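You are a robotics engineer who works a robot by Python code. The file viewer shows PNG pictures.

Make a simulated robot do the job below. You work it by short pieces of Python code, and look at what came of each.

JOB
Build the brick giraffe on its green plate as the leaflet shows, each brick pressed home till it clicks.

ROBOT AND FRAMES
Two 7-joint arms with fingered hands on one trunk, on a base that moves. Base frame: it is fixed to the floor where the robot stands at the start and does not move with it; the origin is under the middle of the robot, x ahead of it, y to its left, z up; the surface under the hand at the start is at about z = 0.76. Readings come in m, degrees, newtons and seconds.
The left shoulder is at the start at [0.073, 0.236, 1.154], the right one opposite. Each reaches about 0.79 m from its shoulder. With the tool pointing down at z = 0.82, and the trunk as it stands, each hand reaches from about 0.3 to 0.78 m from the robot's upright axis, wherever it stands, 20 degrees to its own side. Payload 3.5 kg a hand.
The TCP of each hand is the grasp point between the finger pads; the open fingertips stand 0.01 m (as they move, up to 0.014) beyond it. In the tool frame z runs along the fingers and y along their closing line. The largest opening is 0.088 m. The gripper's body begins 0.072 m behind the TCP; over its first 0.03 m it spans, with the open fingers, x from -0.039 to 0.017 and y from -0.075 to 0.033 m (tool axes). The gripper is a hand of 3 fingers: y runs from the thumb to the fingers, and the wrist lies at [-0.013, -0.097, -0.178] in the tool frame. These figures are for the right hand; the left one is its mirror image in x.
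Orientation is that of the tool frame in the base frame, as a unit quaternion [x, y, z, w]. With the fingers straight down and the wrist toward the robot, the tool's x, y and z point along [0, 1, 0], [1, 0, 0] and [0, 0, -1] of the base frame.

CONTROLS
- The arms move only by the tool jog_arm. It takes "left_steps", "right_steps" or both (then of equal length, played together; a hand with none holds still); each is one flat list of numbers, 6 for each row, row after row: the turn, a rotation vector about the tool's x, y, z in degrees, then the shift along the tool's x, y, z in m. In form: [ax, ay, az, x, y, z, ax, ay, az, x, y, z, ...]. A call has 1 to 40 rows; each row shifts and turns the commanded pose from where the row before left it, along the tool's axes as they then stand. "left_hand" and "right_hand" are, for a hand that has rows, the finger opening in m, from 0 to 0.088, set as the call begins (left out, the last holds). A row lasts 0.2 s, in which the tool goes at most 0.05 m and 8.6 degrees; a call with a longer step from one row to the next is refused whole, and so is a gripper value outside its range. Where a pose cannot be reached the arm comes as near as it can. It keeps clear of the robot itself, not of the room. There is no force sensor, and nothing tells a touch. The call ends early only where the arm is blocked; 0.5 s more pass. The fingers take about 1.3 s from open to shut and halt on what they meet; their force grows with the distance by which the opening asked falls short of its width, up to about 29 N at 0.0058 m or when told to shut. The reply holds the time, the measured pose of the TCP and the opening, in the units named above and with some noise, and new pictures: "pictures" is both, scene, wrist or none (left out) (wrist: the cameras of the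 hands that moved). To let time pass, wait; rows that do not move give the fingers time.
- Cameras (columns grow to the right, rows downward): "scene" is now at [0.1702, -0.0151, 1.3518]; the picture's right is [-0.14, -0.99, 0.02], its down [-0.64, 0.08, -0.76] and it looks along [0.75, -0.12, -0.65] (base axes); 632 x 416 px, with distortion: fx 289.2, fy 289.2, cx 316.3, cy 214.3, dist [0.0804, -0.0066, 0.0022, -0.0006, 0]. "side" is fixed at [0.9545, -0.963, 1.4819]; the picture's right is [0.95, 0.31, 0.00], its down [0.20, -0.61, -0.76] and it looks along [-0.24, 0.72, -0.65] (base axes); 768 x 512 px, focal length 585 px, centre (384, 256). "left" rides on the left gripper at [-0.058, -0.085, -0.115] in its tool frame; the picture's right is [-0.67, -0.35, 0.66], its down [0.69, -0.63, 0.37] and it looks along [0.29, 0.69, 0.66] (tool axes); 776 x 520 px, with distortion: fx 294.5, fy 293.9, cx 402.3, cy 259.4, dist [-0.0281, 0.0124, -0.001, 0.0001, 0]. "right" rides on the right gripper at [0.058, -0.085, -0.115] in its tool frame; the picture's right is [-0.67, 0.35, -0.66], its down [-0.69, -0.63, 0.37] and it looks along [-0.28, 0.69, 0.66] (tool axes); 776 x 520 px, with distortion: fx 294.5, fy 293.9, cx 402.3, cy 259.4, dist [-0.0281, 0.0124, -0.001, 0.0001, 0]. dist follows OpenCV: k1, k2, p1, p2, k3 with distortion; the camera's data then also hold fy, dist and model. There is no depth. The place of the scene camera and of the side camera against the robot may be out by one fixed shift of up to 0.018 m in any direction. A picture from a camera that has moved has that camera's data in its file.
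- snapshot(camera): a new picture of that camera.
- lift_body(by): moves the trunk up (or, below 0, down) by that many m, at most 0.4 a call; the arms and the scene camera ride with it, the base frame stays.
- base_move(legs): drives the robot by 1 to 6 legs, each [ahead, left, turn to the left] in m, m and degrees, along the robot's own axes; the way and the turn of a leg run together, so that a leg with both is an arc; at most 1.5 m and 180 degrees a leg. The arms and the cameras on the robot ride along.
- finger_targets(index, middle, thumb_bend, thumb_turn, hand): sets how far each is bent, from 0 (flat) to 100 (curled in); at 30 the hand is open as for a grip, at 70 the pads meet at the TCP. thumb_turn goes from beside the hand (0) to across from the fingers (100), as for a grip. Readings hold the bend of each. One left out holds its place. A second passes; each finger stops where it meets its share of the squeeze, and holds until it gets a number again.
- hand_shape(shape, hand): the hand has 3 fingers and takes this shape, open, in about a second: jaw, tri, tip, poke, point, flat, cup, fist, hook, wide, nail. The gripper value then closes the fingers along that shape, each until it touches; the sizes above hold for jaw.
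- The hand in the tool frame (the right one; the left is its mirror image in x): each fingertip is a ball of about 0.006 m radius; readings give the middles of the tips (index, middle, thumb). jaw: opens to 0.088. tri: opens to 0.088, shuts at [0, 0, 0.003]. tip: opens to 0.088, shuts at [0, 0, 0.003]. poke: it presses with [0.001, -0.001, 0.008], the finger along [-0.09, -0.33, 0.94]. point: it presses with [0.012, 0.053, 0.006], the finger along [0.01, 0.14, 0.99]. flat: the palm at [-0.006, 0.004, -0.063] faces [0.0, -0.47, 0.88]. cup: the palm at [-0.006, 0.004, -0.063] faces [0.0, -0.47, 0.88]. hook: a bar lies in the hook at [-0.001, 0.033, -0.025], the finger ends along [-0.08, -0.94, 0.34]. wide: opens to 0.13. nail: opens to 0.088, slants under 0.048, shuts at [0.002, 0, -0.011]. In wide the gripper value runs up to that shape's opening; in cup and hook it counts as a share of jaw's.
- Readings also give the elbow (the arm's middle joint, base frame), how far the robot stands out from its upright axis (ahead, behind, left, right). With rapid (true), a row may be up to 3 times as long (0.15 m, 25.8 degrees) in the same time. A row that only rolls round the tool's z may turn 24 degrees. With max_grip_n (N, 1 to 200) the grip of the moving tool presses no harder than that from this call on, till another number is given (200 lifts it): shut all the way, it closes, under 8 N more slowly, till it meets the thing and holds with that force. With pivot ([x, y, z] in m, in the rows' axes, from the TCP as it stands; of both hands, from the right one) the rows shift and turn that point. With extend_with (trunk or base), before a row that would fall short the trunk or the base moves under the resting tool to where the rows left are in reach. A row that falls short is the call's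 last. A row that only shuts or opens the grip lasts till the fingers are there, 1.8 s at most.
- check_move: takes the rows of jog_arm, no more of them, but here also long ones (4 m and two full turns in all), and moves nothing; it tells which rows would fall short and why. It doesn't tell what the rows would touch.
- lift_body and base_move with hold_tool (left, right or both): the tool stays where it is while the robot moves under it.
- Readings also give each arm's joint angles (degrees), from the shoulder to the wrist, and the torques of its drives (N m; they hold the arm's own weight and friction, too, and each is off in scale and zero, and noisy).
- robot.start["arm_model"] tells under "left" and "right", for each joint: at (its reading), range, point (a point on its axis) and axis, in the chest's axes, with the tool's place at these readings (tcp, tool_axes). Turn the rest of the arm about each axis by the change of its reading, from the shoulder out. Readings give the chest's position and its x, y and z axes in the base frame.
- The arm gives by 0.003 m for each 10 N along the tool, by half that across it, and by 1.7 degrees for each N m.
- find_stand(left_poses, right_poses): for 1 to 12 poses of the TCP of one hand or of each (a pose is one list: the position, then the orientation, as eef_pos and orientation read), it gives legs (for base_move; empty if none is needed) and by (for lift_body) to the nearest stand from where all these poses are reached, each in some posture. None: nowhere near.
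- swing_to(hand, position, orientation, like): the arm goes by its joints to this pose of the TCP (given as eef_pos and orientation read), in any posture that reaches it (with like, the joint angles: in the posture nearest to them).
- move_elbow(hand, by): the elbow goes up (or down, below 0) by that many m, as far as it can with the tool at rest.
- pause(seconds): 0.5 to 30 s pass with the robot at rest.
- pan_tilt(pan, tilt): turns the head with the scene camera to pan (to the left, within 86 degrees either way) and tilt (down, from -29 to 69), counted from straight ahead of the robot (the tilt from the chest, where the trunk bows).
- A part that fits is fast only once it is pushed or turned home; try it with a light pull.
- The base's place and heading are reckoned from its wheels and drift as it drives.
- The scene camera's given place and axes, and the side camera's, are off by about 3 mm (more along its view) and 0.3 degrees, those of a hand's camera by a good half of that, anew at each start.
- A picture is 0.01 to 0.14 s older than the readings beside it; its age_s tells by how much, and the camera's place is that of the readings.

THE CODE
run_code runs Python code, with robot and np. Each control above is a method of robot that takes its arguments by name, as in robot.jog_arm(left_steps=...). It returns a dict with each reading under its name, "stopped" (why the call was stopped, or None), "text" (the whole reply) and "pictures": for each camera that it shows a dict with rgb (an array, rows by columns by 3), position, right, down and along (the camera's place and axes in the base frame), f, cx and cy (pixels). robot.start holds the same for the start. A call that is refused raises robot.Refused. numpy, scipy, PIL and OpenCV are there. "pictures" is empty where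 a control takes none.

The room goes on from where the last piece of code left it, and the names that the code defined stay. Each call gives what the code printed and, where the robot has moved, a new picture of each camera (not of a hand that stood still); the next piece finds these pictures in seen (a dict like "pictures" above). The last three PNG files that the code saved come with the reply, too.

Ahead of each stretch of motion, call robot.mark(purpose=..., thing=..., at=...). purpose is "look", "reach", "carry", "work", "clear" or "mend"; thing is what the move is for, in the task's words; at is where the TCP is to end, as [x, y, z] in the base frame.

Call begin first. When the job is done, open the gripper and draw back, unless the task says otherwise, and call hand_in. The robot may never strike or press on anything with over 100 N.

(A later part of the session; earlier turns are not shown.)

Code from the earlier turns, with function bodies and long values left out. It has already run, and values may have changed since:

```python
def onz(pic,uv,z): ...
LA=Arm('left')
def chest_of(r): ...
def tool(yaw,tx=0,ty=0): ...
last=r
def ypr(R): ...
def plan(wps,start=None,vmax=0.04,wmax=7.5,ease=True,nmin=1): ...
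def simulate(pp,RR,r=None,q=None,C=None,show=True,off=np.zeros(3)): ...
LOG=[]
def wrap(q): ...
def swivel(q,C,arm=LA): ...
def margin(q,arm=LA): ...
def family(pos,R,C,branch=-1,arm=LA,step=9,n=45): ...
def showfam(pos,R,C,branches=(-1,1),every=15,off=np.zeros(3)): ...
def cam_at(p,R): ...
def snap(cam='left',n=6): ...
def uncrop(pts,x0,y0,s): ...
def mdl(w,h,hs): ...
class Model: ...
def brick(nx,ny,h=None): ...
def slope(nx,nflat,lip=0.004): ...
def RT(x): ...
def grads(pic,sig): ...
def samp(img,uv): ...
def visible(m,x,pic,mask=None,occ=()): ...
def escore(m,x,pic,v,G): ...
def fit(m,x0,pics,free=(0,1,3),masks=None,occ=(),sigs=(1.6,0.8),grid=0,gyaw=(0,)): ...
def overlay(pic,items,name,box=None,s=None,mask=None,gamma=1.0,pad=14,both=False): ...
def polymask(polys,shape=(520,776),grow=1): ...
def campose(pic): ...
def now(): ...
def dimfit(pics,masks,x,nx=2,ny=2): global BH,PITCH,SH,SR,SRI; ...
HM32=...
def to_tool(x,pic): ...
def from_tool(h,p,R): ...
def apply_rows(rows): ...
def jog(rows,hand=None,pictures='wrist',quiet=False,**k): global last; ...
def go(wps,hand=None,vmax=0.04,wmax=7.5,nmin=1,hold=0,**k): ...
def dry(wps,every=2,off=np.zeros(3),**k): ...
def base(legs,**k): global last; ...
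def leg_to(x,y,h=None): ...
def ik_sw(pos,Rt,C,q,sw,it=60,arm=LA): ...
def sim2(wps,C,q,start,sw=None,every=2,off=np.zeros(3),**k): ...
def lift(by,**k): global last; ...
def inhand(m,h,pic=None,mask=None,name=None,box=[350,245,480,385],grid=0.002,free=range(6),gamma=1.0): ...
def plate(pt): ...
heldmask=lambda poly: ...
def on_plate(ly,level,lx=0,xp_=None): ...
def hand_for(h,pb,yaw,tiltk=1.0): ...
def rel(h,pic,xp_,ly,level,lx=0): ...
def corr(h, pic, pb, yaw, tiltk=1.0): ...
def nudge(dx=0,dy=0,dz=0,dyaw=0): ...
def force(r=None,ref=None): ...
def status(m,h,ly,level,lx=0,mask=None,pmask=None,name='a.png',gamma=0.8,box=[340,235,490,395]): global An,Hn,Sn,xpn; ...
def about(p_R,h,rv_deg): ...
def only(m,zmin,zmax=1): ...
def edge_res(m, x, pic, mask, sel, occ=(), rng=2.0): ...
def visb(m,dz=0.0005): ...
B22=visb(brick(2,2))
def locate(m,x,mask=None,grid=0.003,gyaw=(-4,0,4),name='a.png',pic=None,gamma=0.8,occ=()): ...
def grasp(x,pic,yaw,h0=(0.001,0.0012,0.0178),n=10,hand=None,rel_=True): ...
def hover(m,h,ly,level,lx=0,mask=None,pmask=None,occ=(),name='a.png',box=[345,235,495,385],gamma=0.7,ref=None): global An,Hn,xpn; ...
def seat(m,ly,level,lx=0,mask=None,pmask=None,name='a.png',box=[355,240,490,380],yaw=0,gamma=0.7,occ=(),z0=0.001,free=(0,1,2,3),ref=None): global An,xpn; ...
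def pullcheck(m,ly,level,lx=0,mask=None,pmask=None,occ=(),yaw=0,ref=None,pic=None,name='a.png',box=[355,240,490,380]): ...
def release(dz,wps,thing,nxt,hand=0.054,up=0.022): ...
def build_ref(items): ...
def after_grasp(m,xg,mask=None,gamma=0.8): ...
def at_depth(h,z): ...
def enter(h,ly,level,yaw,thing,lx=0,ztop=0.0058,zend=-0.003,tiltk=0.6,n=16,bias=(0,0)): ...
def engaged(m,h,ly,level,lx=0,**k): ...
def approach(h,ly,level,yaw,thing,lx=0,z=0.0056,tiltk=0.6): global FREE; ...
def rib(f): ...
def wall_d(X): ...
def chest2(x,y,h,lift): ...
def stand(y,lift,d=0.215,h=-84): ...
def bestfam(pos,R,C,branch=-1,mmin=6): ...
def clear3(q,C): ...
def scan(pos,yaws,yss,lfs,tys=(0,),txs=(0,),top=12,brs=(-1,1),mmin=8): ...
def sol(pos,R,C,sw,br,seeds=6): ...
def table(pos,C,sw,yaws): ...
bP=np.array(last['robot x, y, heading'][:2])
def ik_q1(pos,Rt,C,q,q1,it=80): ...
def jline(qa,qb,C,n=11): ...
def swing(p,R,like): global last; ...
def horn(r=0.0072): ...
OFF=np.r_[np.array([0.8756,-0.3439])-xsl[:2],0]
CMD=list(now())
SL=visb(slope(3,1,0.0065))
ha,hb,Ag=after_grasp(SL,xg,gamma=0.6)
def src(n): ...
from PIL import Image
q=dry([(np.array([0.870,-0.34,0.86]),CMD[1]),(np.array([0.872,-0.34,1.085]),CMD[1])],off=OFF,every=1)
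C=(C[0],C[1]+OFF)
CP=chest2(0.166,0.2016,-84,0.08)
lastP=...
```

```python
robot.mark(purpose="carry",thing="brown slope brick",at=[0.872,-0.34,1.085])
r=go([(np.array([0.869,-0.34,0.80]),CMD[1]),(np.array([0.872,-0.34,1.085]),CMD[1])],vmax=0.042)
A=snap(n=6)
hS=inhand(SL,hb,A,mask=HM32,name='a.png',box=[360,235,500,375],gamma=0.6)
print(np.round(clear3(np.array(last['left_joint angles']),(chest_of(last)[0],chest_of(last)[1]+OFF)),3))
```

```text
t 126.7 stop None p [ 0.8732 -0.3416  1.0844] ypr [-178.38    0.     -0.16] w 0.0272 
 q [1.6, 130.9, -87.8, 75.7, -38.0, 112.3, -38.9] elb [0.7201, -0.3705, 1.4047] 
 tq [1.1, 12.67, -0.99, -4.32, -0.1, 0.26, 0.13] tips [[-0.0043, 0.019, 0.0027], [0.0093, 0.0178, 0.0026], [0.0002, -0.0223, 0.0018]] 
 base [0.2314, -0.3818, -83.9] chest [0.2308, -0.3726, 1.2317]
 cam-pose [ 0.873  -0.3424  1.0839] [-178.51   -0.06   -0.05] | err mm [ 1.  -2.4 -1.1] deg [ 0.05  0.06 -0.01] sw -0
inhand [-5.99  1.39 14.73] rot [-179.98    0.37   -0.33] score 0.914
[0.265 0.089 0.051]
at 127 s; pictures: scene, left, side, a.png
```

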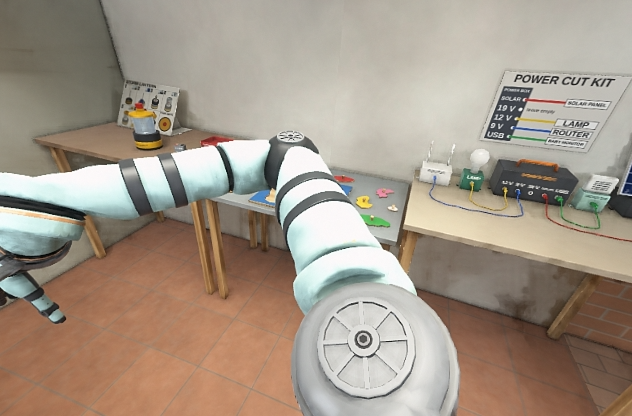

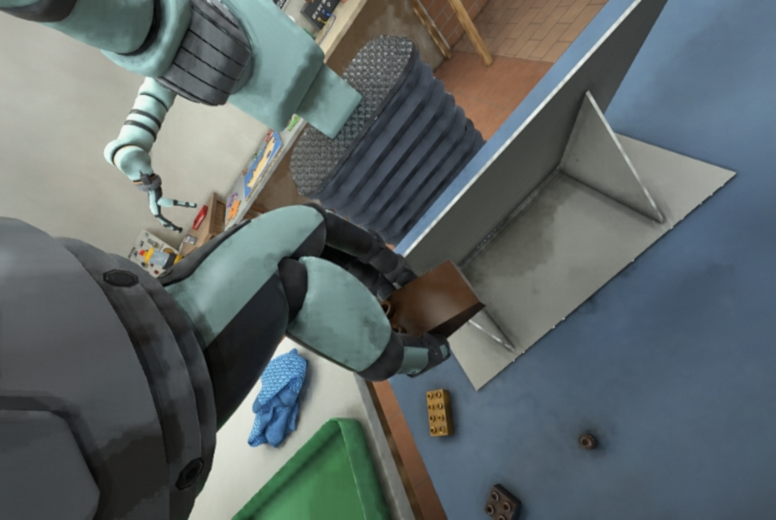

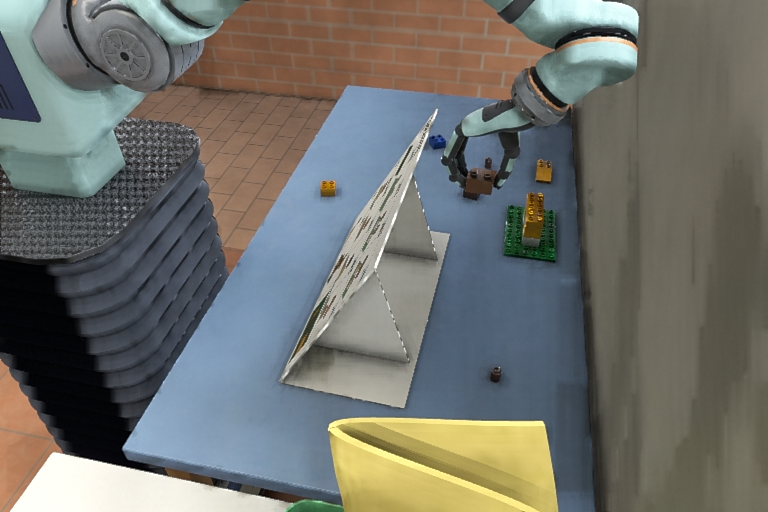

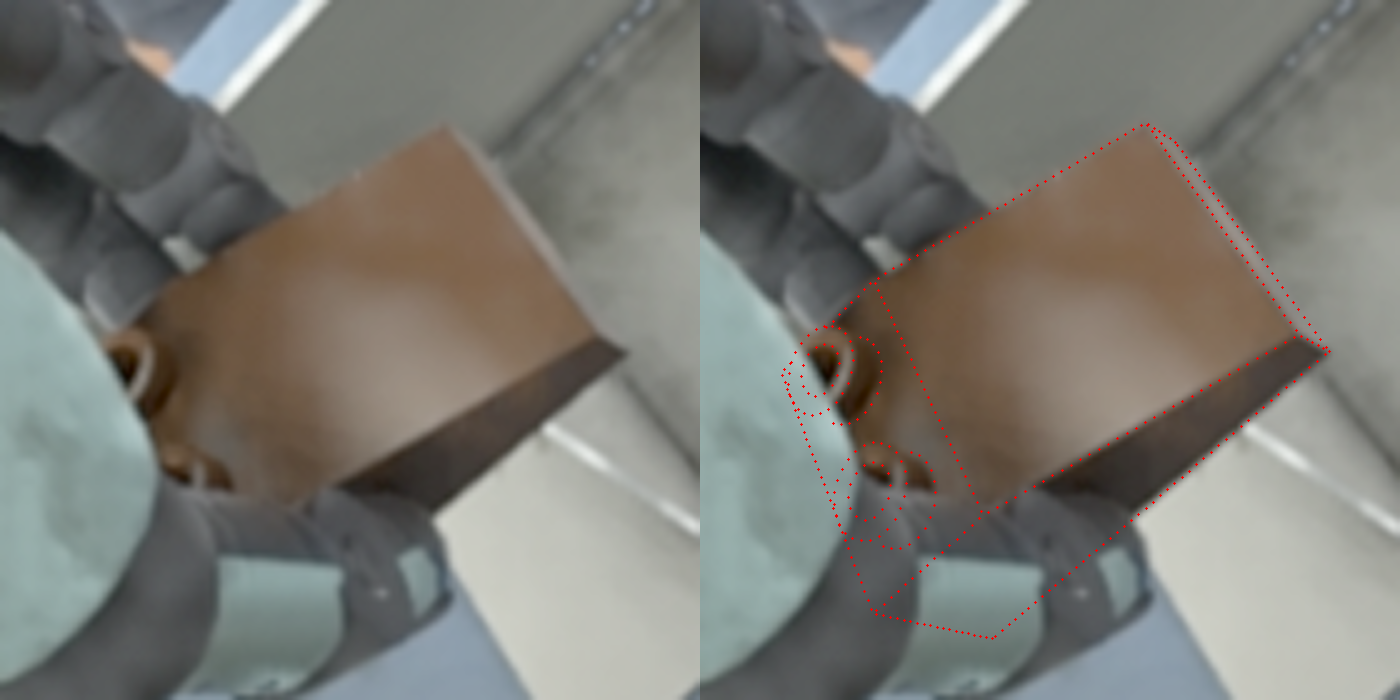

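```python
print(bP, leg_to(0.166,0.2016,-84))
robot.mark(purpose="carry",thing="brown slope brick",at=[0.807,0.24,1.085])
r=base([leg_to(0.166,0.2016,-84)])
CMD=list(now());print(CMD[0],ypr(CMD[1]))
A=snap(n=6);Image.fromarray(A['rgb']).save('a.png')
```

```text
[0.1661 0.2015] [-0.5870436291036087, -0.003547536208813233, -0.09999999999999432]
t 130.4 stop None p [0.8097 0.2349 1.085 ] ypr [-178.7    0.     0. ] w 0.0272 
 q [1.6, 130.9, -88.0, 75.8, -37.9, 112.2, -39.0] elb [0.655, 0.2061, 1.4027] 
 tq [1.25, 13.07, -0.77, -4.24, -0.08, 0.22, 0.19] tips [[-0.0043, 0.019, 0.0027], [0.0093, 0.0178, 0.0026], [0.0002, -0.0207, 0.0021]] 
 base [0.1706, 0.194, -84.4] chest [0.1696, 0.2065, 1.23]
[0.8117 0.2337 1.0842] [-178.6472   -0.0348    0.003 ]
at 130 s; pictures: scene, right, left, side, a.png
```

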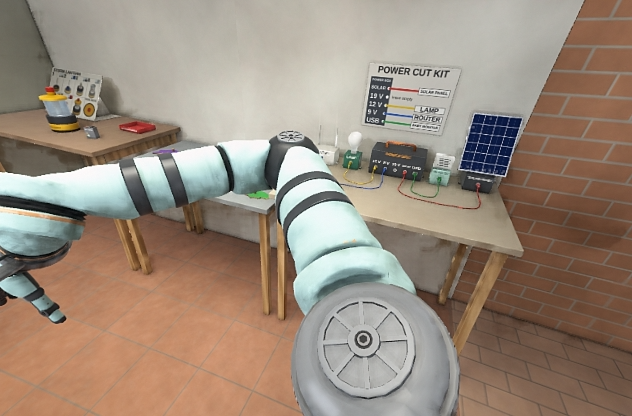

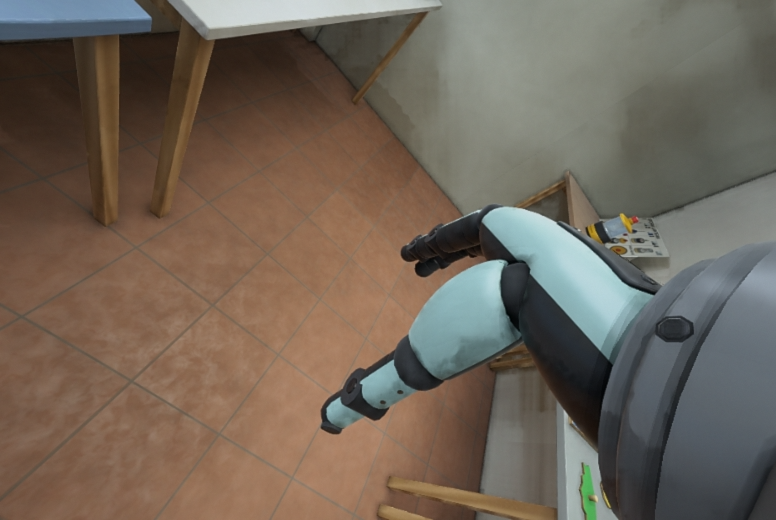

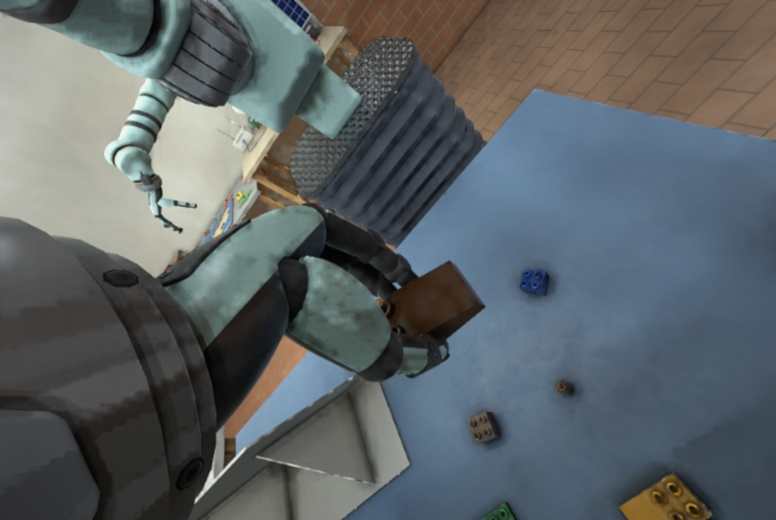

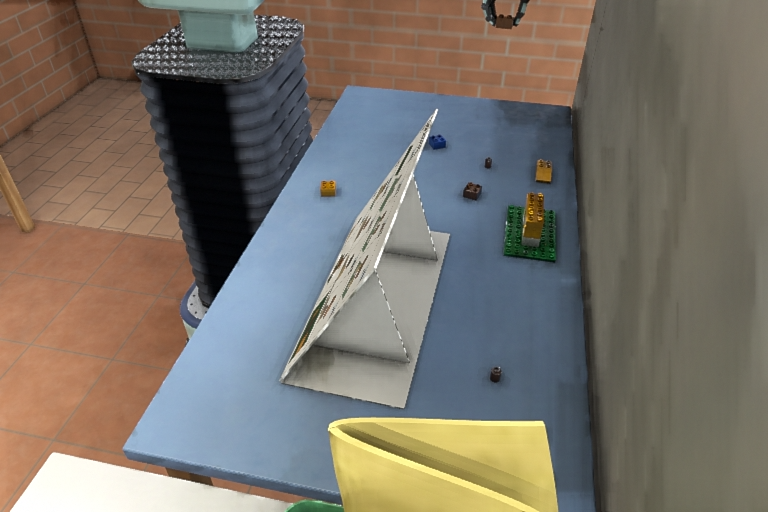

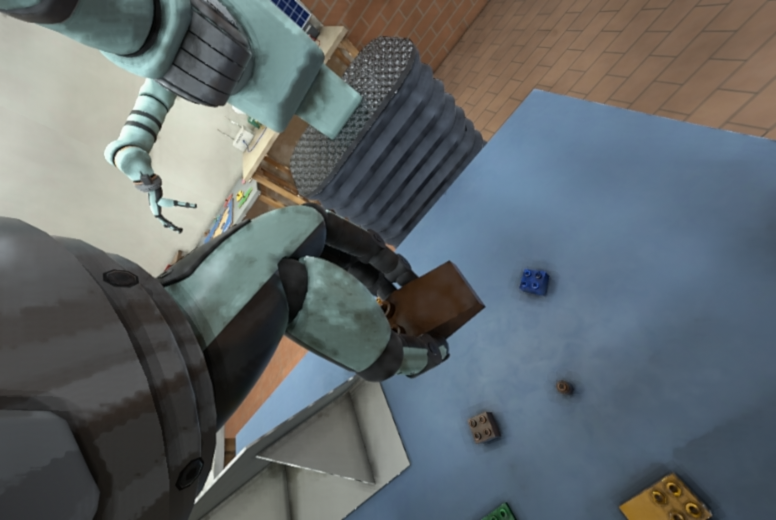

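```python
print('brown',onz(A,(484,426),0.772),'horn',onz(A,(564,386),0.772),'blue',onz(A,(535,281),0.772))
xb1,sc=fit(B22,[0.8135,0.092,0.758,-8.5],A,masks=HM32,grid=0.012,gyaw=(0,));print(xb1,sc)
xbl=onz(A,(535,281),0.772)
overlay(A,[(B22,xb1)],'a.png',both=True,gamma=0.8)
C=chest_of(last)
for sw in (0,20,40,60):
    table([0.75,0.15,0.772],C,sw,[-180,-175,5])
```

```text
brown [0.8055 0.0937 0.772 ] horn [0.8165 0.216  0.772 ] blue [0.6844 0.2752 0.772 ]
[ 0.8055  0.0903  0.758  -9.0926  0.      0.    ] 0.6680534542667916
[0.75, 0.15, 0.772] sw 0
  yaw -180 - [  36.   87. -121.   68. -157.  -70. -158.] + [-15.  70. -17.] [0.17  0.194 0.13 ]
  yaw -175 - [  34.   88. -119.   68. -154.  -69. -156.] + [-12.  69. -15.] [0.178 0.198 0.128]
  yaw 5 - [  46.   91. -130.  113.   26.  -64. -158.] + [171.  64. -13.] [0.184 0.128 0.212]
[0.75, 0.15, 0.772] sw 20
  yaw -180 - [   7.   89.  -77.   68. -178.  -71. -144.] + [-38.  71.  -3.] [0.185 0.194 0.13 ]
  yaw -175 - [   4.   89.  -74.   68. -176.  -70. -142.] + [-35.  70.  -1.] [0.193 0.198 0.128]
  yaw 5 - [  -4.   94.  -70.  114.   31.  -68. -176.] + [173.  68. -33.] [0.184 0.128 0.212]
[0.75, 0.15, 0.772] sw 40
  yaw -180 - [ -15.   83.  -39.   67.  163.  -78. -130.] + [-61.  78.   6.] [0.189 0.194 0.13 ]
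  yaw -175 - [ -17.   83.  -37.   67.  165.  -77. -128.] + [-58.  77.   8.] [0.196 0.198 0.128]
  yaw 5 - [-35.  83. -28. 112.  33. -72. 167.] + [173.  72. -53.] [0.184 0.128 0.212]
[0.75, 0.15, 0.772] sw 60
  yaw -180 - [ -24.   73.  -15.   67.  148.  -89. -118.] + [-84.  89.  10.] [0.189 0.194 0.13 ]
  yaw -175 - [ -26.   73.  -13.   67.  150.  -87. -116.] + [-81.  87.  13.] [0.196 0.198 0.128]
  yaw 5 - [-44.  68.  -9. 112.  32. -76. 150.] + [170.  76. -73.] [0.184 0.128 0.212]
at 130 s; pictures: a.png
```

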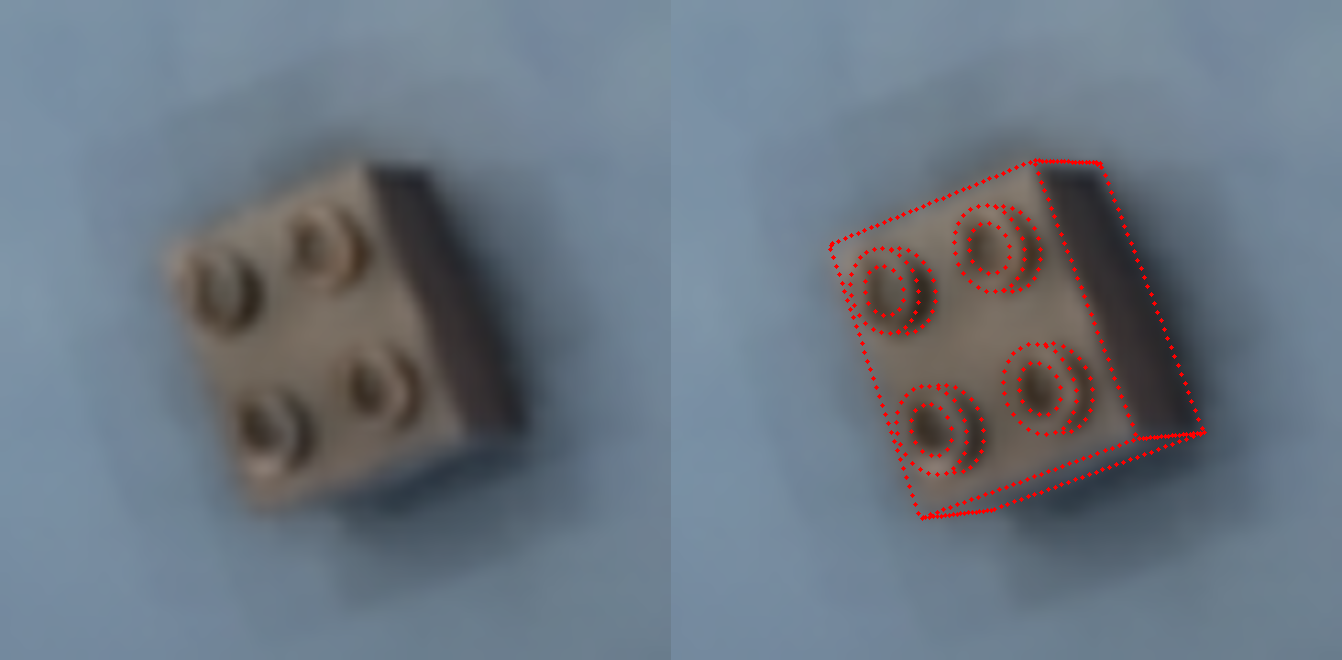

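```python
OFF=np.array([0.003,0.0,0])
Rd=tool(-176)
wd=[(np.array([0.755,0.165,0.85]),Rd),(np.array([0.75,0.158,0.79]),Rd),(np.array([0.75,0.158,0.7735]),Rd)]
q=dry(wd,off=OFF)
print('sw',swivel(q[-1],C))
for z in (0.84,0.88):
    qa,e=LA.ik(np.array([0.75,0.158,z]),Rd,C,q[-1])
    for sw in (45,60):
        qb=sol([0.75,0.158,z],tool(4),C,sw,-1)
        print(z,np.round(qa),np.round(qb));jline(qa,qb,C)
```

```text
[0.812 0.234 1.084] [  2. 131. -87.  76. -38. 112. -38.] e0.0000 elb [0.66 0.21 1.4 ] clr [0.289 0.056]
[0.794 0.213 1.034] [  2. 128. -84.  83. -33.  99. -27.] e0.0000 elb [0.67 0.21 1.39] clr [0.258 0.076]
[0.775 0.19  0.966] [  2. 121. -80.  86. -29.  86. -17.] e0.0000 elb [0.68 0.21 1.36] clr [0.221 0.097]
[0.761 0.173 0.895] [  3. 111. -78.  85. -29.  76.  -9.] e0.0000 elb [0.7  0.21 1.31] clr [0.2   0.112]
[0.752 0.161 0.823] [  4.  99. -77.  78. -31.  71.  -4.] e0.0000 elb [0.71 0.21 1.25] clr [0.196 0.123]
[0.75  0.158 0.774] [  5.  90. -77.  69. -33.  70.  -3.] e0.0000 elb [0.71 0.21 1.2 ] clr [0.198 0.125]
10 ['every row is in reach', 'left fingertips at the last pose, as now bent (base frame): [[0.732, 0.162, 0.77], [0.733, 0.148, 0.77], [0.771, 0.16, 0.771]]']
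sw 17.55197148625136
0.84 [  4. 102. -76.  81. -31.  71.  -3.] [-62.  83.   3. 122.  37. -73. 159.]
0.0 [0.75  0.158 0.84 ] [-176.    0.    0.] dev 0.000 [0.19  0.191 0.128]
0.1 [0.738 0.141 0.813] [-163.    5.   -2.] dev 0.034 [0.18  0.175 0.153]
0.2 [0.727 0.126 0.793] [-147.    8.   -2.] dev 0.061 [0.175 0.154 0.179]
0.3 [0.718 0.113 0.779] [-129.   11.   -2.] dev 0.082 [0.172 0.134 0.204]
0.4 [0.712 0.104 0.771] [-110.   13.   -2.] dev 0.095 [0.171 0.122 0.227]
0.5 [0.709 0.1   0.769] [-91.  14.  -1.] dev 0.101 [0.172 0.121 0.249]
0.6 [0.711 0.1   0.772] [-70.  14.  -0.] dev 0.097 [0.175 0.13  0.251]
0.7 [0.717 0.107 0.78 ] [-50.  13.   1.] dev 0.086 [0.18  0.148 0.254]
0.8 [0.726 0.119 0.794] [-31.  10.   2.] dev 0.065 [0.186 0.149 0.244]
0.9 [0.737 0.137 0.814] [-13.   6.   2.] dev 0.036 [0.193 0.141 0.226]
1.0 [0.75  0.158 0.84 ] [4. 0. 0.] dev 0.000 [0.201 0.141 0.211]
0.84 [  4. 102. -76.  81. -31.  71.  -3.] [-60.  70.   9. 123.  39. -78. 146.]
0.0 [0.75  0.158 0.84 ] [-176.    0.    0.] dev 0.000 [0.19  0.191 0.128]
0.1 [0.731 0.133 0.807] [-164.    3.   -0.] dev 0.046 [0.176 0.169 0.159]
0.2 [0.713 0.11  0.782] [-149.    6.    0.] dev 0.083 [0.168 0.142 0.19 ]
0.3 [0.699 0.092 0.766] [-132.    7.    0.] dev 0.112 [0.163 0.116 0.219]
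0.4 [0.69  0.078 0.757] [-113.    8.   -0.] dev 0.130 [0.16  0.098 0.246]
0.5 [0.688 0.072 0.755] [-93.   9.  -1.] dev 0.136 [0.161 0.094 0.253]
0.6 [0.692 0.073 0.759] [-73.   9.  -1.] dev 0.131 [0.165 0.103 0.256]
0.7 [0.702 0.083 0.77 ] [-53.   9.  -1.] dev 0.114 [0.171 0.123 0.261]
0.8 [0.716 0.1   0.786] [-33.   8.   0.] dev 0.086 [0.179 0.141 0.257]
0.9 [0.732 0.126 0.809] [-14.   5.   1.] dev 0.048 [0.189 0.136 0.232]
1.0 [0.75  0.158 0.84 ] [ 4. -0.  0.] dev 0.000 [0.201 0.141 0.211]
0.88 [  3. 109. -76.  86. -30.  72.  -4.] [ 100.  139. -160.  128.   35.  -70.  151.]
0.0 [0.75  0.158 0.88 ] [-176.    0.   -0.] dev 0.000 [0.192 0.184 0.128]
0.1 [0.77  0.141 0.881] [-164.    9.   -1.] dev 0.026 [0.185 0.171 0.138]
0.2 [0.789 0.128 0.886] [-148.   17.    2.] dev 0.050 [0.184 0.155 0.148]
0.3 [0.806 0.12  0.894] [-128.   20.    7.] dev 0.069 [0.187 0.142 0.159]
0.4 [0.82  0.118 0.902] [-108.   20.   13.] dev 0.083 [0.192 0.139 0.173]
0.5 [0.828 0.121 0.908] [-87.  16.  17.] dev 0.091 [0.197 0.146 0.181]
0.6 [0.829 0.128 0.911] [-67.  10.  17.] dev 0.090 [0.201 0.159 0.169]
0.7 [0.822 0.137 0.909] [-47.   5.  15.] dev 0.080 [0.204 0.174 0.16 ]
0.8 [0.807 0.147 0.902] [-29.   1.  10.] dev 0.062 [0.206 0.165 0.164]
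0.9 [0.782 0.155 0.891] [-12.  -0.   5.] dev 0.035 [0.207 0.154 0.182]
1.0 [0.75  0.158 0.88 ] [ 4. -0.  0.] dev 0.000 [0.208 0.146 0.211]
0.88 [  3. 109. -76.  86. -30.  72.  -4.] [-69.  72.  20. 128.  44. -79. 145.]
0.0 [0.75  0.158 0.88 ] [-176.    0.   -0.] dev 0.000 [0.192 0.184 0.128]
0.1 [0.729 0.129 0.843] [-165.    3.   -0.] dev 0.052 [0.168 0.162 0.16 ]
0.2 [0.708 0.103 0.815] [-150.    5.   -0.] dev 0.095 [0.156 0.132 0.193]
0.3 [0.69  0.082 0.796] [-133.    6.   -0.] dev 0.128 [0.151 0.103 0.224]
0.4 [0.679 0.067 0.786] [-115.    7.   -1.] dev 0.149 [0.15  0.083 0.249]
0.5 [0.675 0.06  0.784] [-95.   8.  -2.] dev 0.156 [0.153 0.074 0.251]
0.6 [0.68  0.062 0.788] [-74.   9.  -3.] dev 0.150 [0.16  0.082 0.254]
0.7 [0.692 0.073 0.8  ] [-54.   9.  -2.] dev 0.131 [0.169 0.104 0.26 ]
0.8 [0.709 0.093 0.818] [-33.   8.  -1.] dev 0.099 [0.18  0.136 0.264]
0.9 [0.729 0.122 0.845] [-14.   5.  -0.] dev 0.055 [0.193 0.14  0.236]
1.0 [0.75  0.158 0.88 ] [ 4. -0.  0.] dev 0.000 [0.208 0.146 0.211]
at 130 s; pictures: scene, side
```

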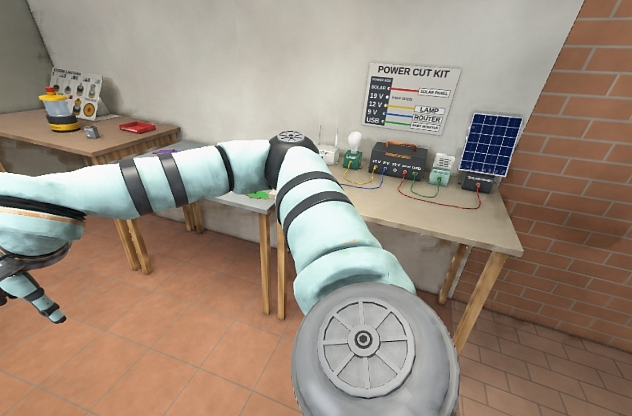

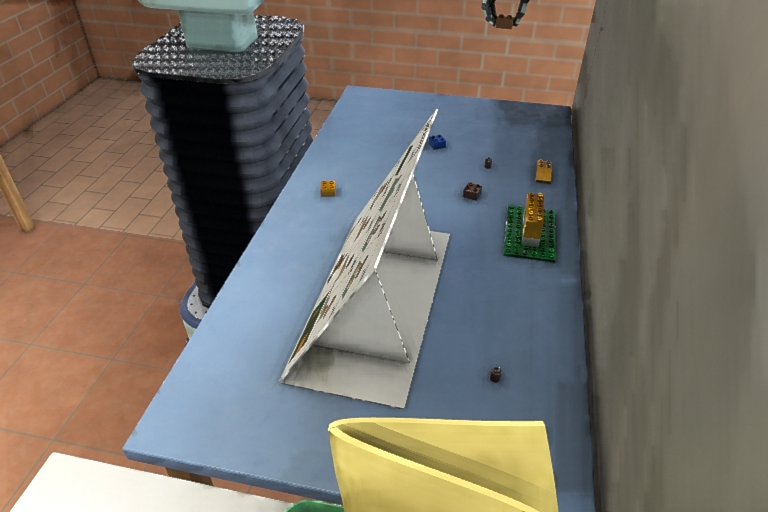

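```python
def jstat(qa,qb,C,n=13):
    pa=LA.fk(qa,C)[0];pb=LA.fk(qb,C)[0];ps=np.array([LA.fk(qa+(qb-qa)*t,C)[0] for t in np.linspace(0,1,n)])
    dev=np.linalg.norm(ps-(pa+np.outer(np.linspace(0,1,n),pb-pa)),axis=1).max()
    return ps[:,2].min(),min(pa[2],pb[2])-ps[:,2].min(),dev
res=[]
for ya in (-176,-150,-130,-110):
  for za in (0.84,0.86):
    rows,pp,RR=plan([(np.array([0.75,0.158,0.80]),Rd),(np.array([0.75,0.158,za]),tool(ya))],start=(np.array([0.75,0.158,0.7735]),Rd))
    qa=simulate(pp,RR,q=q[-1],C=C,show=False)[-1]
    for yb,zb in ((4,0.84),(-20,0.84),(-40,0.85),(4,0.82)):
      for sw in (35,45,55):
        qb,e=ik_sw(np.array([0.75,0.158,zb]),tool(yb),C,np.array([-50,80,-5,118,45,-65,150.]),sw)
        if e>1e-3 or margin(qb)<5: continue
        s=jstat(qa,qb,C);res.append((s[1],ya,za,yb,zb,sw,np.round(qa),np.round(qb),np.round(s,3)))
res.sort(key=lambda a:a[0])
for a in res[:25]:print(*a[1:])
```

```text
-176 0.86 4 0.82 45 [  4. 106. -76.  83. -30.  71.  -4.] [-55.  82.  -4. 120.  35. -73. 159.] [0.768 0.052 0.1  ]
-110 0.86 4 0.82 45 [-10. 111. -80.  98.  40.  55.  -0.] [-55.  82.  -4. 120.  35. -73. 159.] [0.766 0.054 0.113]
-150 0.86 4 0.82 45 [ -3. 108. -77.  86.  -4.  65.   1.] [-55.  82.  -4. 120.  35. -73. 159.] [0.764 0.056 0.089]
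-130 0.86 4 0.82 45 [ -7. 109. -78.  91.  17.  59.   2.] [-55.  82.  -4. 120.  35. -73. 159.] [0.764 0.056 0.095]
-176 0.84 4 0.82 45 [  4. 102. -76.  81. -31.  71.  -3.] [-55.  82.  -4. 120.  35. -73. 159.] [0.762 0.058 0.097]
-110 0.84 4 0.82 45 [-12. 107. -77.  95.  40.  53.   0.] [-55.  82.  -4. 120.  35. -73. 159.] [0.761 0.059 0.108]
-176 0.86 4 0.82 55 [  4. 106. -76.  83. -30.  71.  -4.] [-56.  74.   1. 120.  36. -76. 151.] [0.76  0.06  0.123]
-150 0.84 4 0.82 45 [ -3. 104. -76.  83.  -5.  64.   1.] [-55.  82.  -4. 120.  35. -73. 159.] [0.759 0.061 0.085]
-130 0.84 4 0.82 45 [ -8. 106. -77.  88.  17.  58.   2.] [-55.  82.  -4. 120.  35. -73. 159.] [0.759 0.061 0.091]
-110 0.86 4 0.82 55 [-10. 111. -80.  98.  40.  55.  -0.] [-56.  74.   1. 120.  36. -76. 151.] [0.756 0.064 0.13 ]
-150 0.86 4 0.82 55 [ -3. 108. -77.  86.  -4.  65.   1.] [-56.  74.   1. 120.  36. -76. 151.] [0.754 0.066 0.111]
-130 0.86 4 0.82 55 [ -7. 109. -78.  91.  17.  59.   2.] [-56.  74.   1. 120.  36. -76. 151.] [0.753 0.067 0.114]
-176 0.84 4 0.82 55 [  4. 102. -76.  81. -31.  71.  -3.] [-56.  74.   1. 120.  36. -76. 151.] [0.752 0.068 0.12 ]
-110 0.84 4 0.82 55 [-12. 107. -77.  95.  40.  53.   0.] [-56.  74.   1. 120.  36. -76. 151.] [0.751 0.069 0.125]
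-150 0.84 4 0.82 55 [ -3. 104. -76.  83.  -5.  64.   1.] [-56.  74.   1. 120.  36. -76. 151.] [0.749 0.071 0.106]
-130 0.84 4 0.82 55 [ -8. 106. -77.  88.  17.  58.   2.] [-56.  74.   1. 120.  36. -76. 151.] [0.748 0.072 0.11 ]
-176 0.86 4 0.84 55 [  4. 106. -76.  83. -30.  71.  -4.] [-61.  75.   7. 123.  38. -77. 150.] [0.767 0.073 0.129]
-110 0.86 4 0.84 55 [-10. 111. -80.  98.  40.  55.  -0.] [-61.  75.   7. 123.  38. -77. 150.] [0.764 0.076 0.137]
-150 0.86 4 0.84 55 [ -3. 108. -77.  86.  -4.  65.   1.] [-61.  75.   7. 123.  38. -77. 150.] [0.762 0.078 0.117]
-130 0.86 4 0.84 55 [ -7. 109. -78.  91.  17.  59.   2.] [-61.  75.   7. 123.  38. -77. 150.] [0.761 0.079 0.121]
-176 0.84 4 0.84 55 [  4. 102. -76.  81. -31.  71.  -3.] [-61.  75.   7. 123.  38. -77. 150.] [0.759 0.081 0.124]
-110 0.84 4 0.84 55 [-12. 107. -77.  95.  40.  53.   0.] [-61.  75.   7. 123.  38. -77. 150.] [0.759 0.081 0.131]
-150 0.84 4 0.84 55 [ -3. 104. -76.  83.  -5.  64.   1.] [-61.  75.   7. 123.  38. -77. 150.] [0.755 0.085 0.112]
-130 0.84 4 0.84 55 [ -8. 106. -77.  88.  17.  58.   2.] [-61.  75.   7. 123.  38. -77. 150.] [0.755 0.085 0.115]
at 130 s; pictures: none, as the robot has not moved
```

```python
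res=[]
for ya in (-176,-150,-130):
  for za in (0.90,0.92,0.94,0.96):
    rows,pp,RR=plan([(np.array([0.75,0.158,0.80]),Rd),(np.array([0.76,0.17,za]),tool(ya))],start=(np.array([0.75,0.158,0.7735]),Rd))
    qa=simulate(pp,RR,q=q[-1],C=C,show=False)[-1]
    for yb,zb in ((4,0.83),(4,0.84),(4,0.85),(4,0.86)):
      for sw in (42,48):
        qb,e=ik_sw(np.array([0.755,0.158,zb]),tool(yb),C,np.array([-50,80,-5,118,45,-65,150.]),sw)
        if e>1e-3 or margin(qb)<4: continue
        s=jstat(qa,qb,C)
        if s[0]>0.805 and s[1]<0.04: res.append((za+zb,ya,za,yb,zb,sw,np.round(qa),np.round(qb),np.round(s,3)))
res.sort(key=lambda a:a[0])
for a in res[:25]:print(*a[1:])
```

```text
at 130 s; pictures: none, as the robot has not moved
```

```python
for ya in (-176,-130):
  for za in (0.90,0.94,0.98):
    rows,pp,RR=plan([(np.array([0.75,0.158,0.80]),Rd),(np.array([0.76,0.17,za]),tool(ya))],start=(np.array([0.75,0.158,0.7735]),Rd))
    qa=simulate(pp,RR,q=q[-1],C=C,show=False)[-1]
    for pb in ([0.755,0.158,0.83],[0.755,0.158,0.86],[0.80,0.15,0.86]):
      for sw in (42,):
        qb,e=ik_sw(np.array(pb),tool(4),C,np.array([-50,80,-5,118,45,-65,150.]),sw)
        print(ya,za,pb,sw,np.round(qa),np.round(qb),'%.4f'%e,np.round(jstat(qa,qb,C),3))
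```

```text
-176 0.9 [0.755, 0.158, 0.83] 42 [  2. 112. -77.  85. -29.  76.  -8.] [-59.  85.  -2. 120.  36. -71. 161.] 0.0000 [0.784 0.046 0.104]
-176 0.9 [0.755, 0.158, 0.86] 42 [  2. 112. -77.  85. -29.  76.  -8.] [-71.  86.  12. 124.  39. -71. 159.] 0.0000 [0.795 0.065 0.114]
-176 0.9 [0.8, 0.15, 0.86] 42 [  2. 112. -77.  85. -29.  76.  -8.] [-70.  88.  13. 115.  42. -63. 151.] 0.0000 [0.803 0.057 0.11 ]
-176 0.94 [0.755, 0.158, 0.83] 42 [  2. 119. -77.  89. -28.  79. -10.] [-59.  85.  -2. 120.  36. -71. 161.] 0.0000 [0.792 0.038 0.112]
-176 0.94 [0.755, 0.158, 0.86] 42 [  2. 119. -77.  89. -28.  79. -10.] [-71.  86.  12. 124.  39. -71. 159.] 0.0000 [0.804 0.056 0.124]
-176 0.94 [0.8, 0.15, 0.86] 42 [  2. 119. -77.  89. -28.  79. -10.] [-70.  88.  13. 115.  42. -63. 151.] 0.0000 [0.812 0.048 0.12 ]
-176 0.98 [0.755, 0.158, 0.83] 42 [  3. 125. -77.  91. -28.  84. -12.] [-59.  85.  -2. 120.  36. -71. 161.] 0.0000 [0.798 0.032 0.12 ]
-176 0.98 [0.755, 0.158, 0.86] 42 [  3. 125. -77.  91. -28.  84. -12.] [-71.  86.  12. 124.  39. -71. 159.] 0.0000 [0.81  0.05  0.134]
-176 0.98 [0.8, 0.15, 0.86] 42 [  3. 125. -77.  91. -28.  84. -12.] [-70.  88.  13. 115.  42. -63. 151.] 0.0000 [0.817 0.043 0.131]
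-130 0.9 [0.755, 0.158, 0.83] 42 [ -7. 115. -82.  93.  16.  66.  -1.] [-59.  85.  -2. 120.  36. -71. 161.] 0.0000 [0.778 0.052 0.102]
-130 0.9 [0.755, 0.158, 0.86] 42 [ -7. 115. -82.  93.  16.  66.  -1.] [-71.  86.  12. 124.  39. -71. 159.] 0.0000 [0.789 0.071 0.114]
-130 0.9 [0.8, 0.15, 0.86] 42 [ -7. 115. -82.  93.  16.  66.  -1.] [-70.  88.  13. 115.  42. -63. 151.] 0.0000 [0.794 0.066 0.105]
-130 0.94 [0.755, 0.158, 0.83] 42 [ -6. 122. -84.  96.  15.  70.  -1.] [-59.  85.  -2. 120.  36. -71. 161.] 0.0000 [0.785 0.045 0.109]
-130 0.94 [0.755, 0.158, 0.86] 42 [ -6. 122. -84.  96.  15.  70.  -1.] [-71.  86.  12. 124.  39. -71. 159.] 0.0000 [0.797 0.063 0.124]
-130 0.94 [0.8, 0.15, 0.86] 42 [ -6. 122. -84.  96.  15.  70.  -1.] [-70.  88.  13. 115.  42. -63. 151.] 0.0000 [0.801 0.059 0.116]
-130 0.98 [0.755, 0.158, 0.83] 42 [ -5. 128. -86.  98.  13.  74.  -1.] [-59.  85.  -2. 120.  36. -71. 161.] 0.0000 [0.791 0.039 0.116]
-130 0.98 [0.755, 0.158, 0.86] 42 [ -5. 128. -86.  98.  13.  74.  -1.] [-71.  86.  12. 124.  39. -71. 159.] 0.0000 [0.802 0.058 0.132]
-130 0.98 [0.8, 0.15, 0.86] 42 [ -5. 128. -86.  98.  13.  74.  -1.] [-70.  88.  13. 115.  42. -63. 151.] 0.0000 [0.807 0.053 0.125]
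at 130 s; pictures: none, as the robot has not moved
```

```python
res=[]
for ya in (-176,-150,-125,-105):
  for za in (0.85,):
    rows,pp,RR=plan([(np.array([0.75,0.158,0.80]),Rd),(np.array([0.755,0.16,za]),tool(ya))],start=(np.array([0.75,0.158,0.7735]),Rd))
    qa=simulate(pp,RR,q=q[-1],C=C,show=False)[-1]
    for yb in (-80,-65,-50,-30):
      for sw in (45,55,65):
        qb,e=ik_sw(np.array([0.76,0.158,0.85]),tool(yb),C,np.array([-55,75,5,105,80,-35,60.]),sw)
        if e>1e-3 or margin(qb)<4 or qb[5]>0: continue
        s=jstat(qa,qb,C)
        res.append((s[1],ya,za,yb,sw,np.round(qa),np.round(qb),np.round(s,3)))
res.sort(key=lambda a:a[0])
for a in res[:25]:print(*a[1:])
```

```text
at 130 s; pictures: none, as the robot has not moved
```

```python
for pos in ([0.76,0.158,0.85],[0.76,0.158,0.83],[0.79,0.14,0.85]):
 for sw in (45,60,70):
    qb=sol(pos,tool(4),C,sw,-1);print(pos,sw)
    if qb is None: continue
    qb,e=ik_sw(np.array(pos),tool(4),C,np.array([-55,80,0,118,38,-73,152.]),sw)
    for yb in range(4,-100,-8):
        qb,e=ik_sw(np.array(pos),tool(yb),C,qb,sw)
        if yb%16==4:print('  ',yb,np.round(qb),'%.4f'%e)
```

```text
[0.76, 0.158, 0.85] 45
   4 [-66.  84.   8. 122.  39. -71. 156.] 0.0000
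   -12 [-71.  78.  12. 121.  24. -59. 141.] 0.0000
   -28 [-74.  74.  14. 119.  12. -43. 125.] 0.0000
   -44 [-76.  71.  16. 115.   2. -26. 110.] 0.0000
   -60 [-76.  70.  18. 110.  -6.  -8.  96.] 0.0000
   -76 [-75.  71.  18. 104. -15.   9.  84.] 0.0000
   -92 [-72.  73.  17.  98. -22.  25.  71.] 0.0000
[0.76, 0.158, 0.85] 60
   4 [-62.  71.  13. 122.  40. -77. 144.] 0.0000
   -12 [-66.  66.  16. 122.  29. -62. 125.] 0.0000
   -28 [-69.  62.  19. 119.  23. -45. 104.] 0.0000
   -44 [-70.  59.  21. 115.  26. -28.  77.] 0.0000
   -60 [-70.  59.  23. 110.  57. -15.  27.] 0.0000
   -76 [-69.  60.  23. 104. 117. -19. -42.] 0.0000
   -92 [-67.  62.  23.  98. 141. -32. -70.] 0.0000
[0.76, 0.158, 0.85] 70
   4 [-59.  63.  16. 122.  41. -80. 136.] 0.0000
   -12 [-63.  58.  19. 122.  32. -64. 115.] 0.0000
   -28 [-65.  54.  22. 119.  29. -47.  91.] 0.0000
   -44 [-67.  52.  24. 116.  38. -32.  60.] 0.0000
   -60 [-66.  52.  26. 111.  68. -24.  14.] 0.0000
   -76 [-65.  53.  27. 105. 107. -28. -33.] 0.0000
   -92 [-63.  56.  27.  98. 129. -39. -59.] 0.0000
[0.76, 0.158, 0.83] 45
   4 [-59.  83.   0. 119.  37. -71. 157.] 0.0000
   -12 [-65.  78.   5. 119.  22. -59. 142.] 0.0000
   -28 [-69.  74.   8. 116.  10. -43. 126.] 0.0000
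   -44 [-71.  71.  11. 112.  -1. -26. 112.] 0.0000
   -60 [-71.  70.  12. 107. -14.  -9. 102.] 0.0000
   -76 [ -70.   71.   13.  101. -185.   -8.  261.] 0.0000
   -92 [ -67.   73.   12.   95. -189.  -24.  261.] 0.0000
[0.76, 0.158, 0.83] 60
   4 [-58.  70.   7. 119.  38. -76. 145.] 0.0000
   -12 [-62.  65.  11. 119.  26. -61. 126.] 0.0000
   -28 [-65.  61.  14. 116.  19. -44. 105.] 0.0000
   -44 [-67.  59.  17. 113.  22. -27.  79.] 0.0000
   -60 [-67.  59.  19. 108.  53. -14.  29.] 0.0000
   -76 [-66.  60.  19. 102. 118. -17. -45.] 0.0000
   -92 [-63.  62.  19.  96. 141. -31. -73.] 0.0000
[0.76, 0.158, 0.83] 70
   4 [-56.  62.  11. 120.  38. -79. 136.] 0.0000
   -12 [-60.  57.  15. 119.  29. -63. 115.] 0.0000
   -28 [-62.  53.  18. 117.  26. -46.  92.] 0.0000
   -44 [-64.  51.  21. 113.  35. -31.  61.] 0.0000
   -60 [-64.  51.  23. 108.  66. -22.  13.] 0.0000
   -76 [-62.  53.  24. 102. 107. -26. -36.] 0.0000
   -92 [-60.  55.  24.  96. 129. -38. -62.] 0.0000
[0.79, 0.14, 0.85] 45
   4 [-63.  87.   8. 116.  42. -66. 152.] 0.0000
   -12 [-68.  82.  12. 115.  28. -54. 138.] 0.0000
   -28 [-71.  78.  14. 113.  16. -39. 123.] 0.0000
   -44 [-73.  76.  16. 109.   6. -22. 108.] 0.0000
   -60 [-72.  75.  16. 104.   0.  -5.  92.] 0.0000
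   -76 [-71.  75.  16.  98. -14.  12.  85.] 0.0000
   -92 [-67.  77.  14.  91. -20.  29.  71.] 0.0000
[0.79, 0.14, 0.85] 60
   4 [-59.  75.  12. 116.  44. -73. 141.] 0.0000
   -12 [-63.  70.  16. 116.  33. -59. 122.] 0.0000
   -28 [-66.  67.  18. 113.  27. -42. 102.] 0.0000
   -44 [-67.  64.  20. 110.  31. -26.  74.] 0.0000
   -60 [-67.  64.  22. 104.  68. -15.  19.] 0.0000
   -76 [-65.  65.  22.  98. 126. -20. -47.] 0.0000
   -92 [-62.  67.  21.  91. 146. -35. -71.] 0.0000
[0.79, 0.14, 0.85] 70
   4 [-56.  67.  15. 116.  45. -77. 133.] 0.0000
   -12 [-60.  62.  19. 116.  36. -62. 113.] 0.0000
   -28 [-62.  59.  22. 114.  34. -46.  89.] 0.0000
   -44 [-63.  57.  24. 110.  43. -31.  58.] 0.0000
   -60 [-63.  57.  25. 105.  75. -23.  10.] 0.0000
   -76 [-61.  58.  26.  98. 113. -29. -36.] 0.0000
   -92 [-59.  61.  25.  92. 134. -41. -61.] 0.0000
at 130 s; pictures: none, as the robot has not moved
```

```python
res=[]
q0=np.array(last['left_joint angles'])
for spot in ([0.735,0.075],[0.74,0.11],[0.75,0.155]):
  sp=np.array(spot)
  rows,pp,RR=plan([(np.r_[sp+[0.005,0.01],0.85],Rd),(np.r_[sp,0.7735],Rd)],start=tuple(CMD))
  qd=simulate(pp,RR,q=q0,C=C,show=False)[-1]
  for ya in (-176,-140,-110):
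   for za in (0.84,0.87,0.90):
    rows,pp,RR=plan([(np.r_[sp,0.80],Rd),(np.r_[sp+[0.005,0.01],za],tool(ya))],start=(np.r_[sp,0.7735],Rd))
    qa=simulate(pp,RR,q=qd,C=C,show=False)[-1]
    for zb in (0.83,0.85):
     for sw in (40,50,60):
      qb=np.array([-50,80,0,118,38,-73,152.])
      for yb in (4,-12,-28,-44):
        qb,e=ik_sw(np.r_[sp+[0.01,0],zb],tool(yb),C,qb,sw)
        if e>1e-3 or margin(qb)<4 or qb[5]>-20: continue
        s=jstat(qa,qb,C)
        cl=min(min(clear3(qa+(qb-qa)*t,C)) for t in (0.25,0.5,0.75,1)) if s[0]>0.805 else 0
        res.append((-s[0]+0.25*(za+zb),spot,ya,za,yb,zb,sw,np.round(qa),np.round(qb),np.round(s,3),round(cl,3)))
res=[a for a in res if a[-2][1]<0.045]
res.sort(key=lambda a:a[0])
for a in res[:30]:print(*a[1:])
```

```text
[0.735, 0.075] -176 0.87 4 0.85 50 [  5. 104. -63.  84. -41.  73.  12.] [-36.  94. -14. 121.  52. -81. 164.] [0.825 0.025 0.098] 0.037
[0.735, 0.075] -176 0.9 4 0.85 50 [  4. 109. -63.  87. -39.  74.  11.] [-36.  94. -14. 121.  52. -81. 164.] [0.833 0.017 0.101] 0.028
[0.735, 0.075] -176 0.87 -12 0.85 40 [  5. 104. -63.  84. -41.  73.  12.] [-46.  98. -12. 122.  36. -67. 157.] [0.824 0.026 0.073] 0.045
[0.735, 0.075] -176 0.9 -12 0.85 40 [  4. 109. -63.  87. -39.  74.  11.] [-46.  98. -12. 122.  36. -67. 157.] [0.832 0.018 0.078] 0.037
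[0.735, 0.075] -176 0.84 4 0.85 50 [  5.  98. -63.  80. -43.  72.  12.] [-36.  94. -14. 121.  52. -81. 164.] [0.813 0.027 0.095] 0.047
[0.735, 0.075] -176 0.84 -12 0.85 40 [  5.  98. -63.  80. -43.  72.  12.] [-46.  98. -12. 122.  36. -67. 157.] [0.813 0.027 0.069] 0.054
[0.735, 0.075] -176 0.9 4 0.85 60 [  4. 109. -63.  87. -39.  74.  11.] [-40.  86.  -5. 121.  52. -86. 157.] [0.827 0.023 0.118] 0.019
[0.735, 0.075] -176 0.87 4 0.85 60 [  5. 104. -63.  84. -41.  73.  12.] [-40.  86.  -5. 121.  52. -86. 157.] [0.819 0.031 0.114] 0.028
[0.735, 0.075] -176 0.9 -12 0.85 50 [  4. 109. -63.  87. -39.  74.  11.] [-49.  90.  -3. 122.  38. -70. 148.] [0.826 0.024 0.097] 0.023
[0.735, 0.075] -176 0.87 -12 0.85 50 [  5. 104. -63.  84. -41.  73.  12.] [-49.  90.  -3. 122.  38. -70. 148.] [0.818 0.032 0.092] 0.032
[0.735, 0.075] -176 0.87 4 0.83 50 [  5. 104. -63.  84. -41.  73.  12.] [-28.  92. -24. 119.  50. -80. 164.] [0.813 0.017 0.096] 0.042
[0.735, 0.075] -176 0.87 -12 0.83 40 [  5. 104. -63.  84. -41.  73.  12.] [-33.  96. -25. 120.  34. -67. 158.] [0.812 0.018 0.072] 0.05
[0.735, 0.075] -176 0.87 -28 0.85 40 [  5. 104. -63.  84. -41.  73.  12.] [-59.  94.   0. 120.  21. -54. 143.] [0.817 0.033 0.069] 0.053
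[0.735, 0.075] -176 0.9 -28 0.85 40 [  4. 109. -63.  87. -39.  74.  11.] [-59.  94.   0. 120.  21. -54. 143.] [0.825 0.025 0.075] 0.047
[0.735, 0.075] -140 0.87 -12 0.85 40 [ -7. 109. -62.  91.  -1.  54.  19.] [-46.  98. -12. 122.  36. -67. 157.] [0.816 0.034 0.047] 0.09
[0.735, 0.075] -176 0.84 4 0.83 50 [  5.  98. -63.  80. -43.  72.  12.] [-28.  92. -24. 119.  50. -80. 164.] [0.804 0.026 0.094] 0
[0.735, 0.075] -176 0.9 4 0.83 50 [  4. 109. -63.  87. -39.  74.  11.] [-28.  92. -24. 119.  50. -80. 164.] [0.819 0.011 0.098] 0.035
[0.735, 0.075] -176 0.9 -12 0.83 40 [  4. 109. -63.  87. -39.  74.  11.] [-33.  96. -25. 120.  34. -67. 158.] [0.818 0.012 0.074] 0.043
[0.735, 0.075] -176 0.84 -12 0.83 40 [  5.  98. -63.  80. -43.  72.  12.] [-33.  96. -25. 120.  34. -67. 158.] [0.803 0.027 0.069] 0
[0.735, 0.075] -140 0.9 -12 0.85 40 [ -6. 115. -65.  95.   1.  57.  18.] [-46.  98. -12. 122.  36. -67. 157.] [0.823 0.027 0.053] 0.086
[0.735, 0.075] -140 0.84 -12 0.85 40 [ -8. 103. -60.  87.  -5.  53.  22.] [-46.  98. -12. 122.  36. -67. 157.] [0.808 0.032 0.041] 0.094
[0.74, 0.11] -176 0.9 4 0.85 40 [  4. 111. -69.  88. -34.  74.   3.] [-50.  97.  -7. 122.  46. -74. 167.] [0.822 0.028 0.087] 0.069
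[0.74, 0.11] -176 0.87 4 0.85 40 [  4. 106. -69.  85. -35.  72.   4.] [-50.  97.  -7. 122.  46. -74. 167.] [0.814 0.036 0.082] 0.077
[0.735, 0.075] -140 0.87 4 0.85 50 [ -7. 109. -62.  91.  -1.  54.  19.] [-36.  94. -14. 121.  52. -81. 164.] [0.814 0.036 0.058] 0.067
[0.735, 0.075] -176 0.84 4 0.85 60 [  5.  98. -63.  80. -43.  72.  12.] [-40.  86.  -5. 121.  52. -86. 157.] [0.806 0.034 0.11 ] 0.038
[0.735, 0.075] -140 0.9 4 0.85 50 [ -6. 115. -65.  95.   1.  57.  18.] [-36.  94. -14. 121.  52. -81. 164.] [0.821 0.029 0.062] 0.067
[0.735, 0.075] -176 0.9 -12 0.85 60 [  4. 109. -63.  87. -39.  74.  11.] [-49.  81.   2. 122.  39. -73. 140.] [0.821 0.029 0.117] 0.008
[0.735, 0.075] -176 0.84 -28 0.85 40 [  5.  98. -63.  80. -43.  72.  12.] [-59.  94.   0. 120.  21. -54. 143.] [0.806 0.034 0.061] 0.062
[0.735, 0.075] -176 0.84 -12 0.85 50 [  5.  98. -63.  80. -43.  72.  12.] [-49.  90.  -3. 122.  38. -70. 148.] [0.806 0.034 0.087] 0.042
[0.735, 0.075] -176 0.87 4 0.83 60 [  5. 104. -63.  84. -41.  73.  12.] [-35.  84. -12. 119.  50. -85. 158.] [0.808 0.022 0.111] 0.034
at 130 s; pictures: none, as the robot has not moved
```

```python
Rd=tool(-182);sp=np.array([0.729,0.08])
wd=[(np.r_[sp+[0.008,0.02],0.86],Rd),(np.r_[sp,0.795],Rd),(np.r_[sp,0.7775],Rd)]
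qq=dry(wd,off=OFF)
robot.mark(purpose="carry",thing="brown slope brick",at=[0.729,0.08,0.773])
r=go(wd,vmax=0.042)
FREE=r
A=snap(n=8)
hS=inhand(SL,hS,A,mask=HM32,name='a.png',box=[360,235,500,375],gamma=0.6)
print(from_tool(hS,*campose(A)))
```

```text
[0.812 0.234 1.084] [  2. 131. -87.  76. -38. 112. -38.] e0.0000 elb [0.66 0.21 1.4 ] clr [0.289 0.056]
[0.791 0.2   1.044] [  2. 130. -81.  84. -35. 100. -26.] e0.0000 elb [0.66 0.21 1.4 ] clr [0.248 0.08 ]
[0.769 0.162 0.986] [  2. 124. -74.  89. -33.  87. -13.] e0.0000 elb [0.68 0.21 1.37] clr [0.194 0.107]
[0.75  0.128 0.925] [  3. 115. -68.  89. -37.  78.  -1.] e0.0000 elb [0.7  0.21 1.33] clr [0.15  0.129]
[0.737 0.1   0.859] [  5. 102. -64.  84. -45.  73.   8.] e0.0000 elb [0.71 0.2  1.27] clr [0.123 0.147]
[0.729 0.08  0.79 ] [  8.  89. -64.  74. -52.  72.  12.] e0.0000 elb [0.71 0.19 1.2 ] clr [0.113 0.156]
[0.729 0.08  0.778] [  9.  87. -64.  71. -52.  73.  11.] e0.0000 elb [0.71 0.19 1.19] clr [0.117 0.156]
11 ['every row is in reach', 'left fingertips at the last pose, as now bent (base frame): [[0.711, 0.086, 0.774], [0.71, 0.072, 0.774], [0.75, 0.079, 0.775]]']
t 132.9 stop None p [0.7287 0.081  0.7765] ypr [177.89   0.08   0.08] w 0.0274 
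 q [9.4, 87.6, -66.5, 71.9, -50.3, 71.5, 10.0] elb [0.709, 0.1884, 1.1921] 
 tq [3.62, 13.55, 1.54, -2.01, 0.3, 0.26, 0.21] tips [[-0.005, 0.0168, 0.0026], [0.0093, 0.0178, 0.0026], [0.0008, -0.0206, 0.0024]] 
 base [0.1706, 0.1938, -84.4] chest [0.1677, 0.2046, 1.2302]
 cam-pose [0.7289 0.0784 0.7776] [177.9    0.06   0.04] | err mm [-0.1 -1.6  0.1] deg [-0.05 -0.06 -0.1 ] sw 35
inhand [-6.06  0.09 13.8 ] rot [-179.2     0.86   -1.55] score 0.688
[ 0.7291  0.0844  0.7638 87.1004 -0.8167 -1.6105]
at 133 s; pictures: scene, left, side, a.png
```

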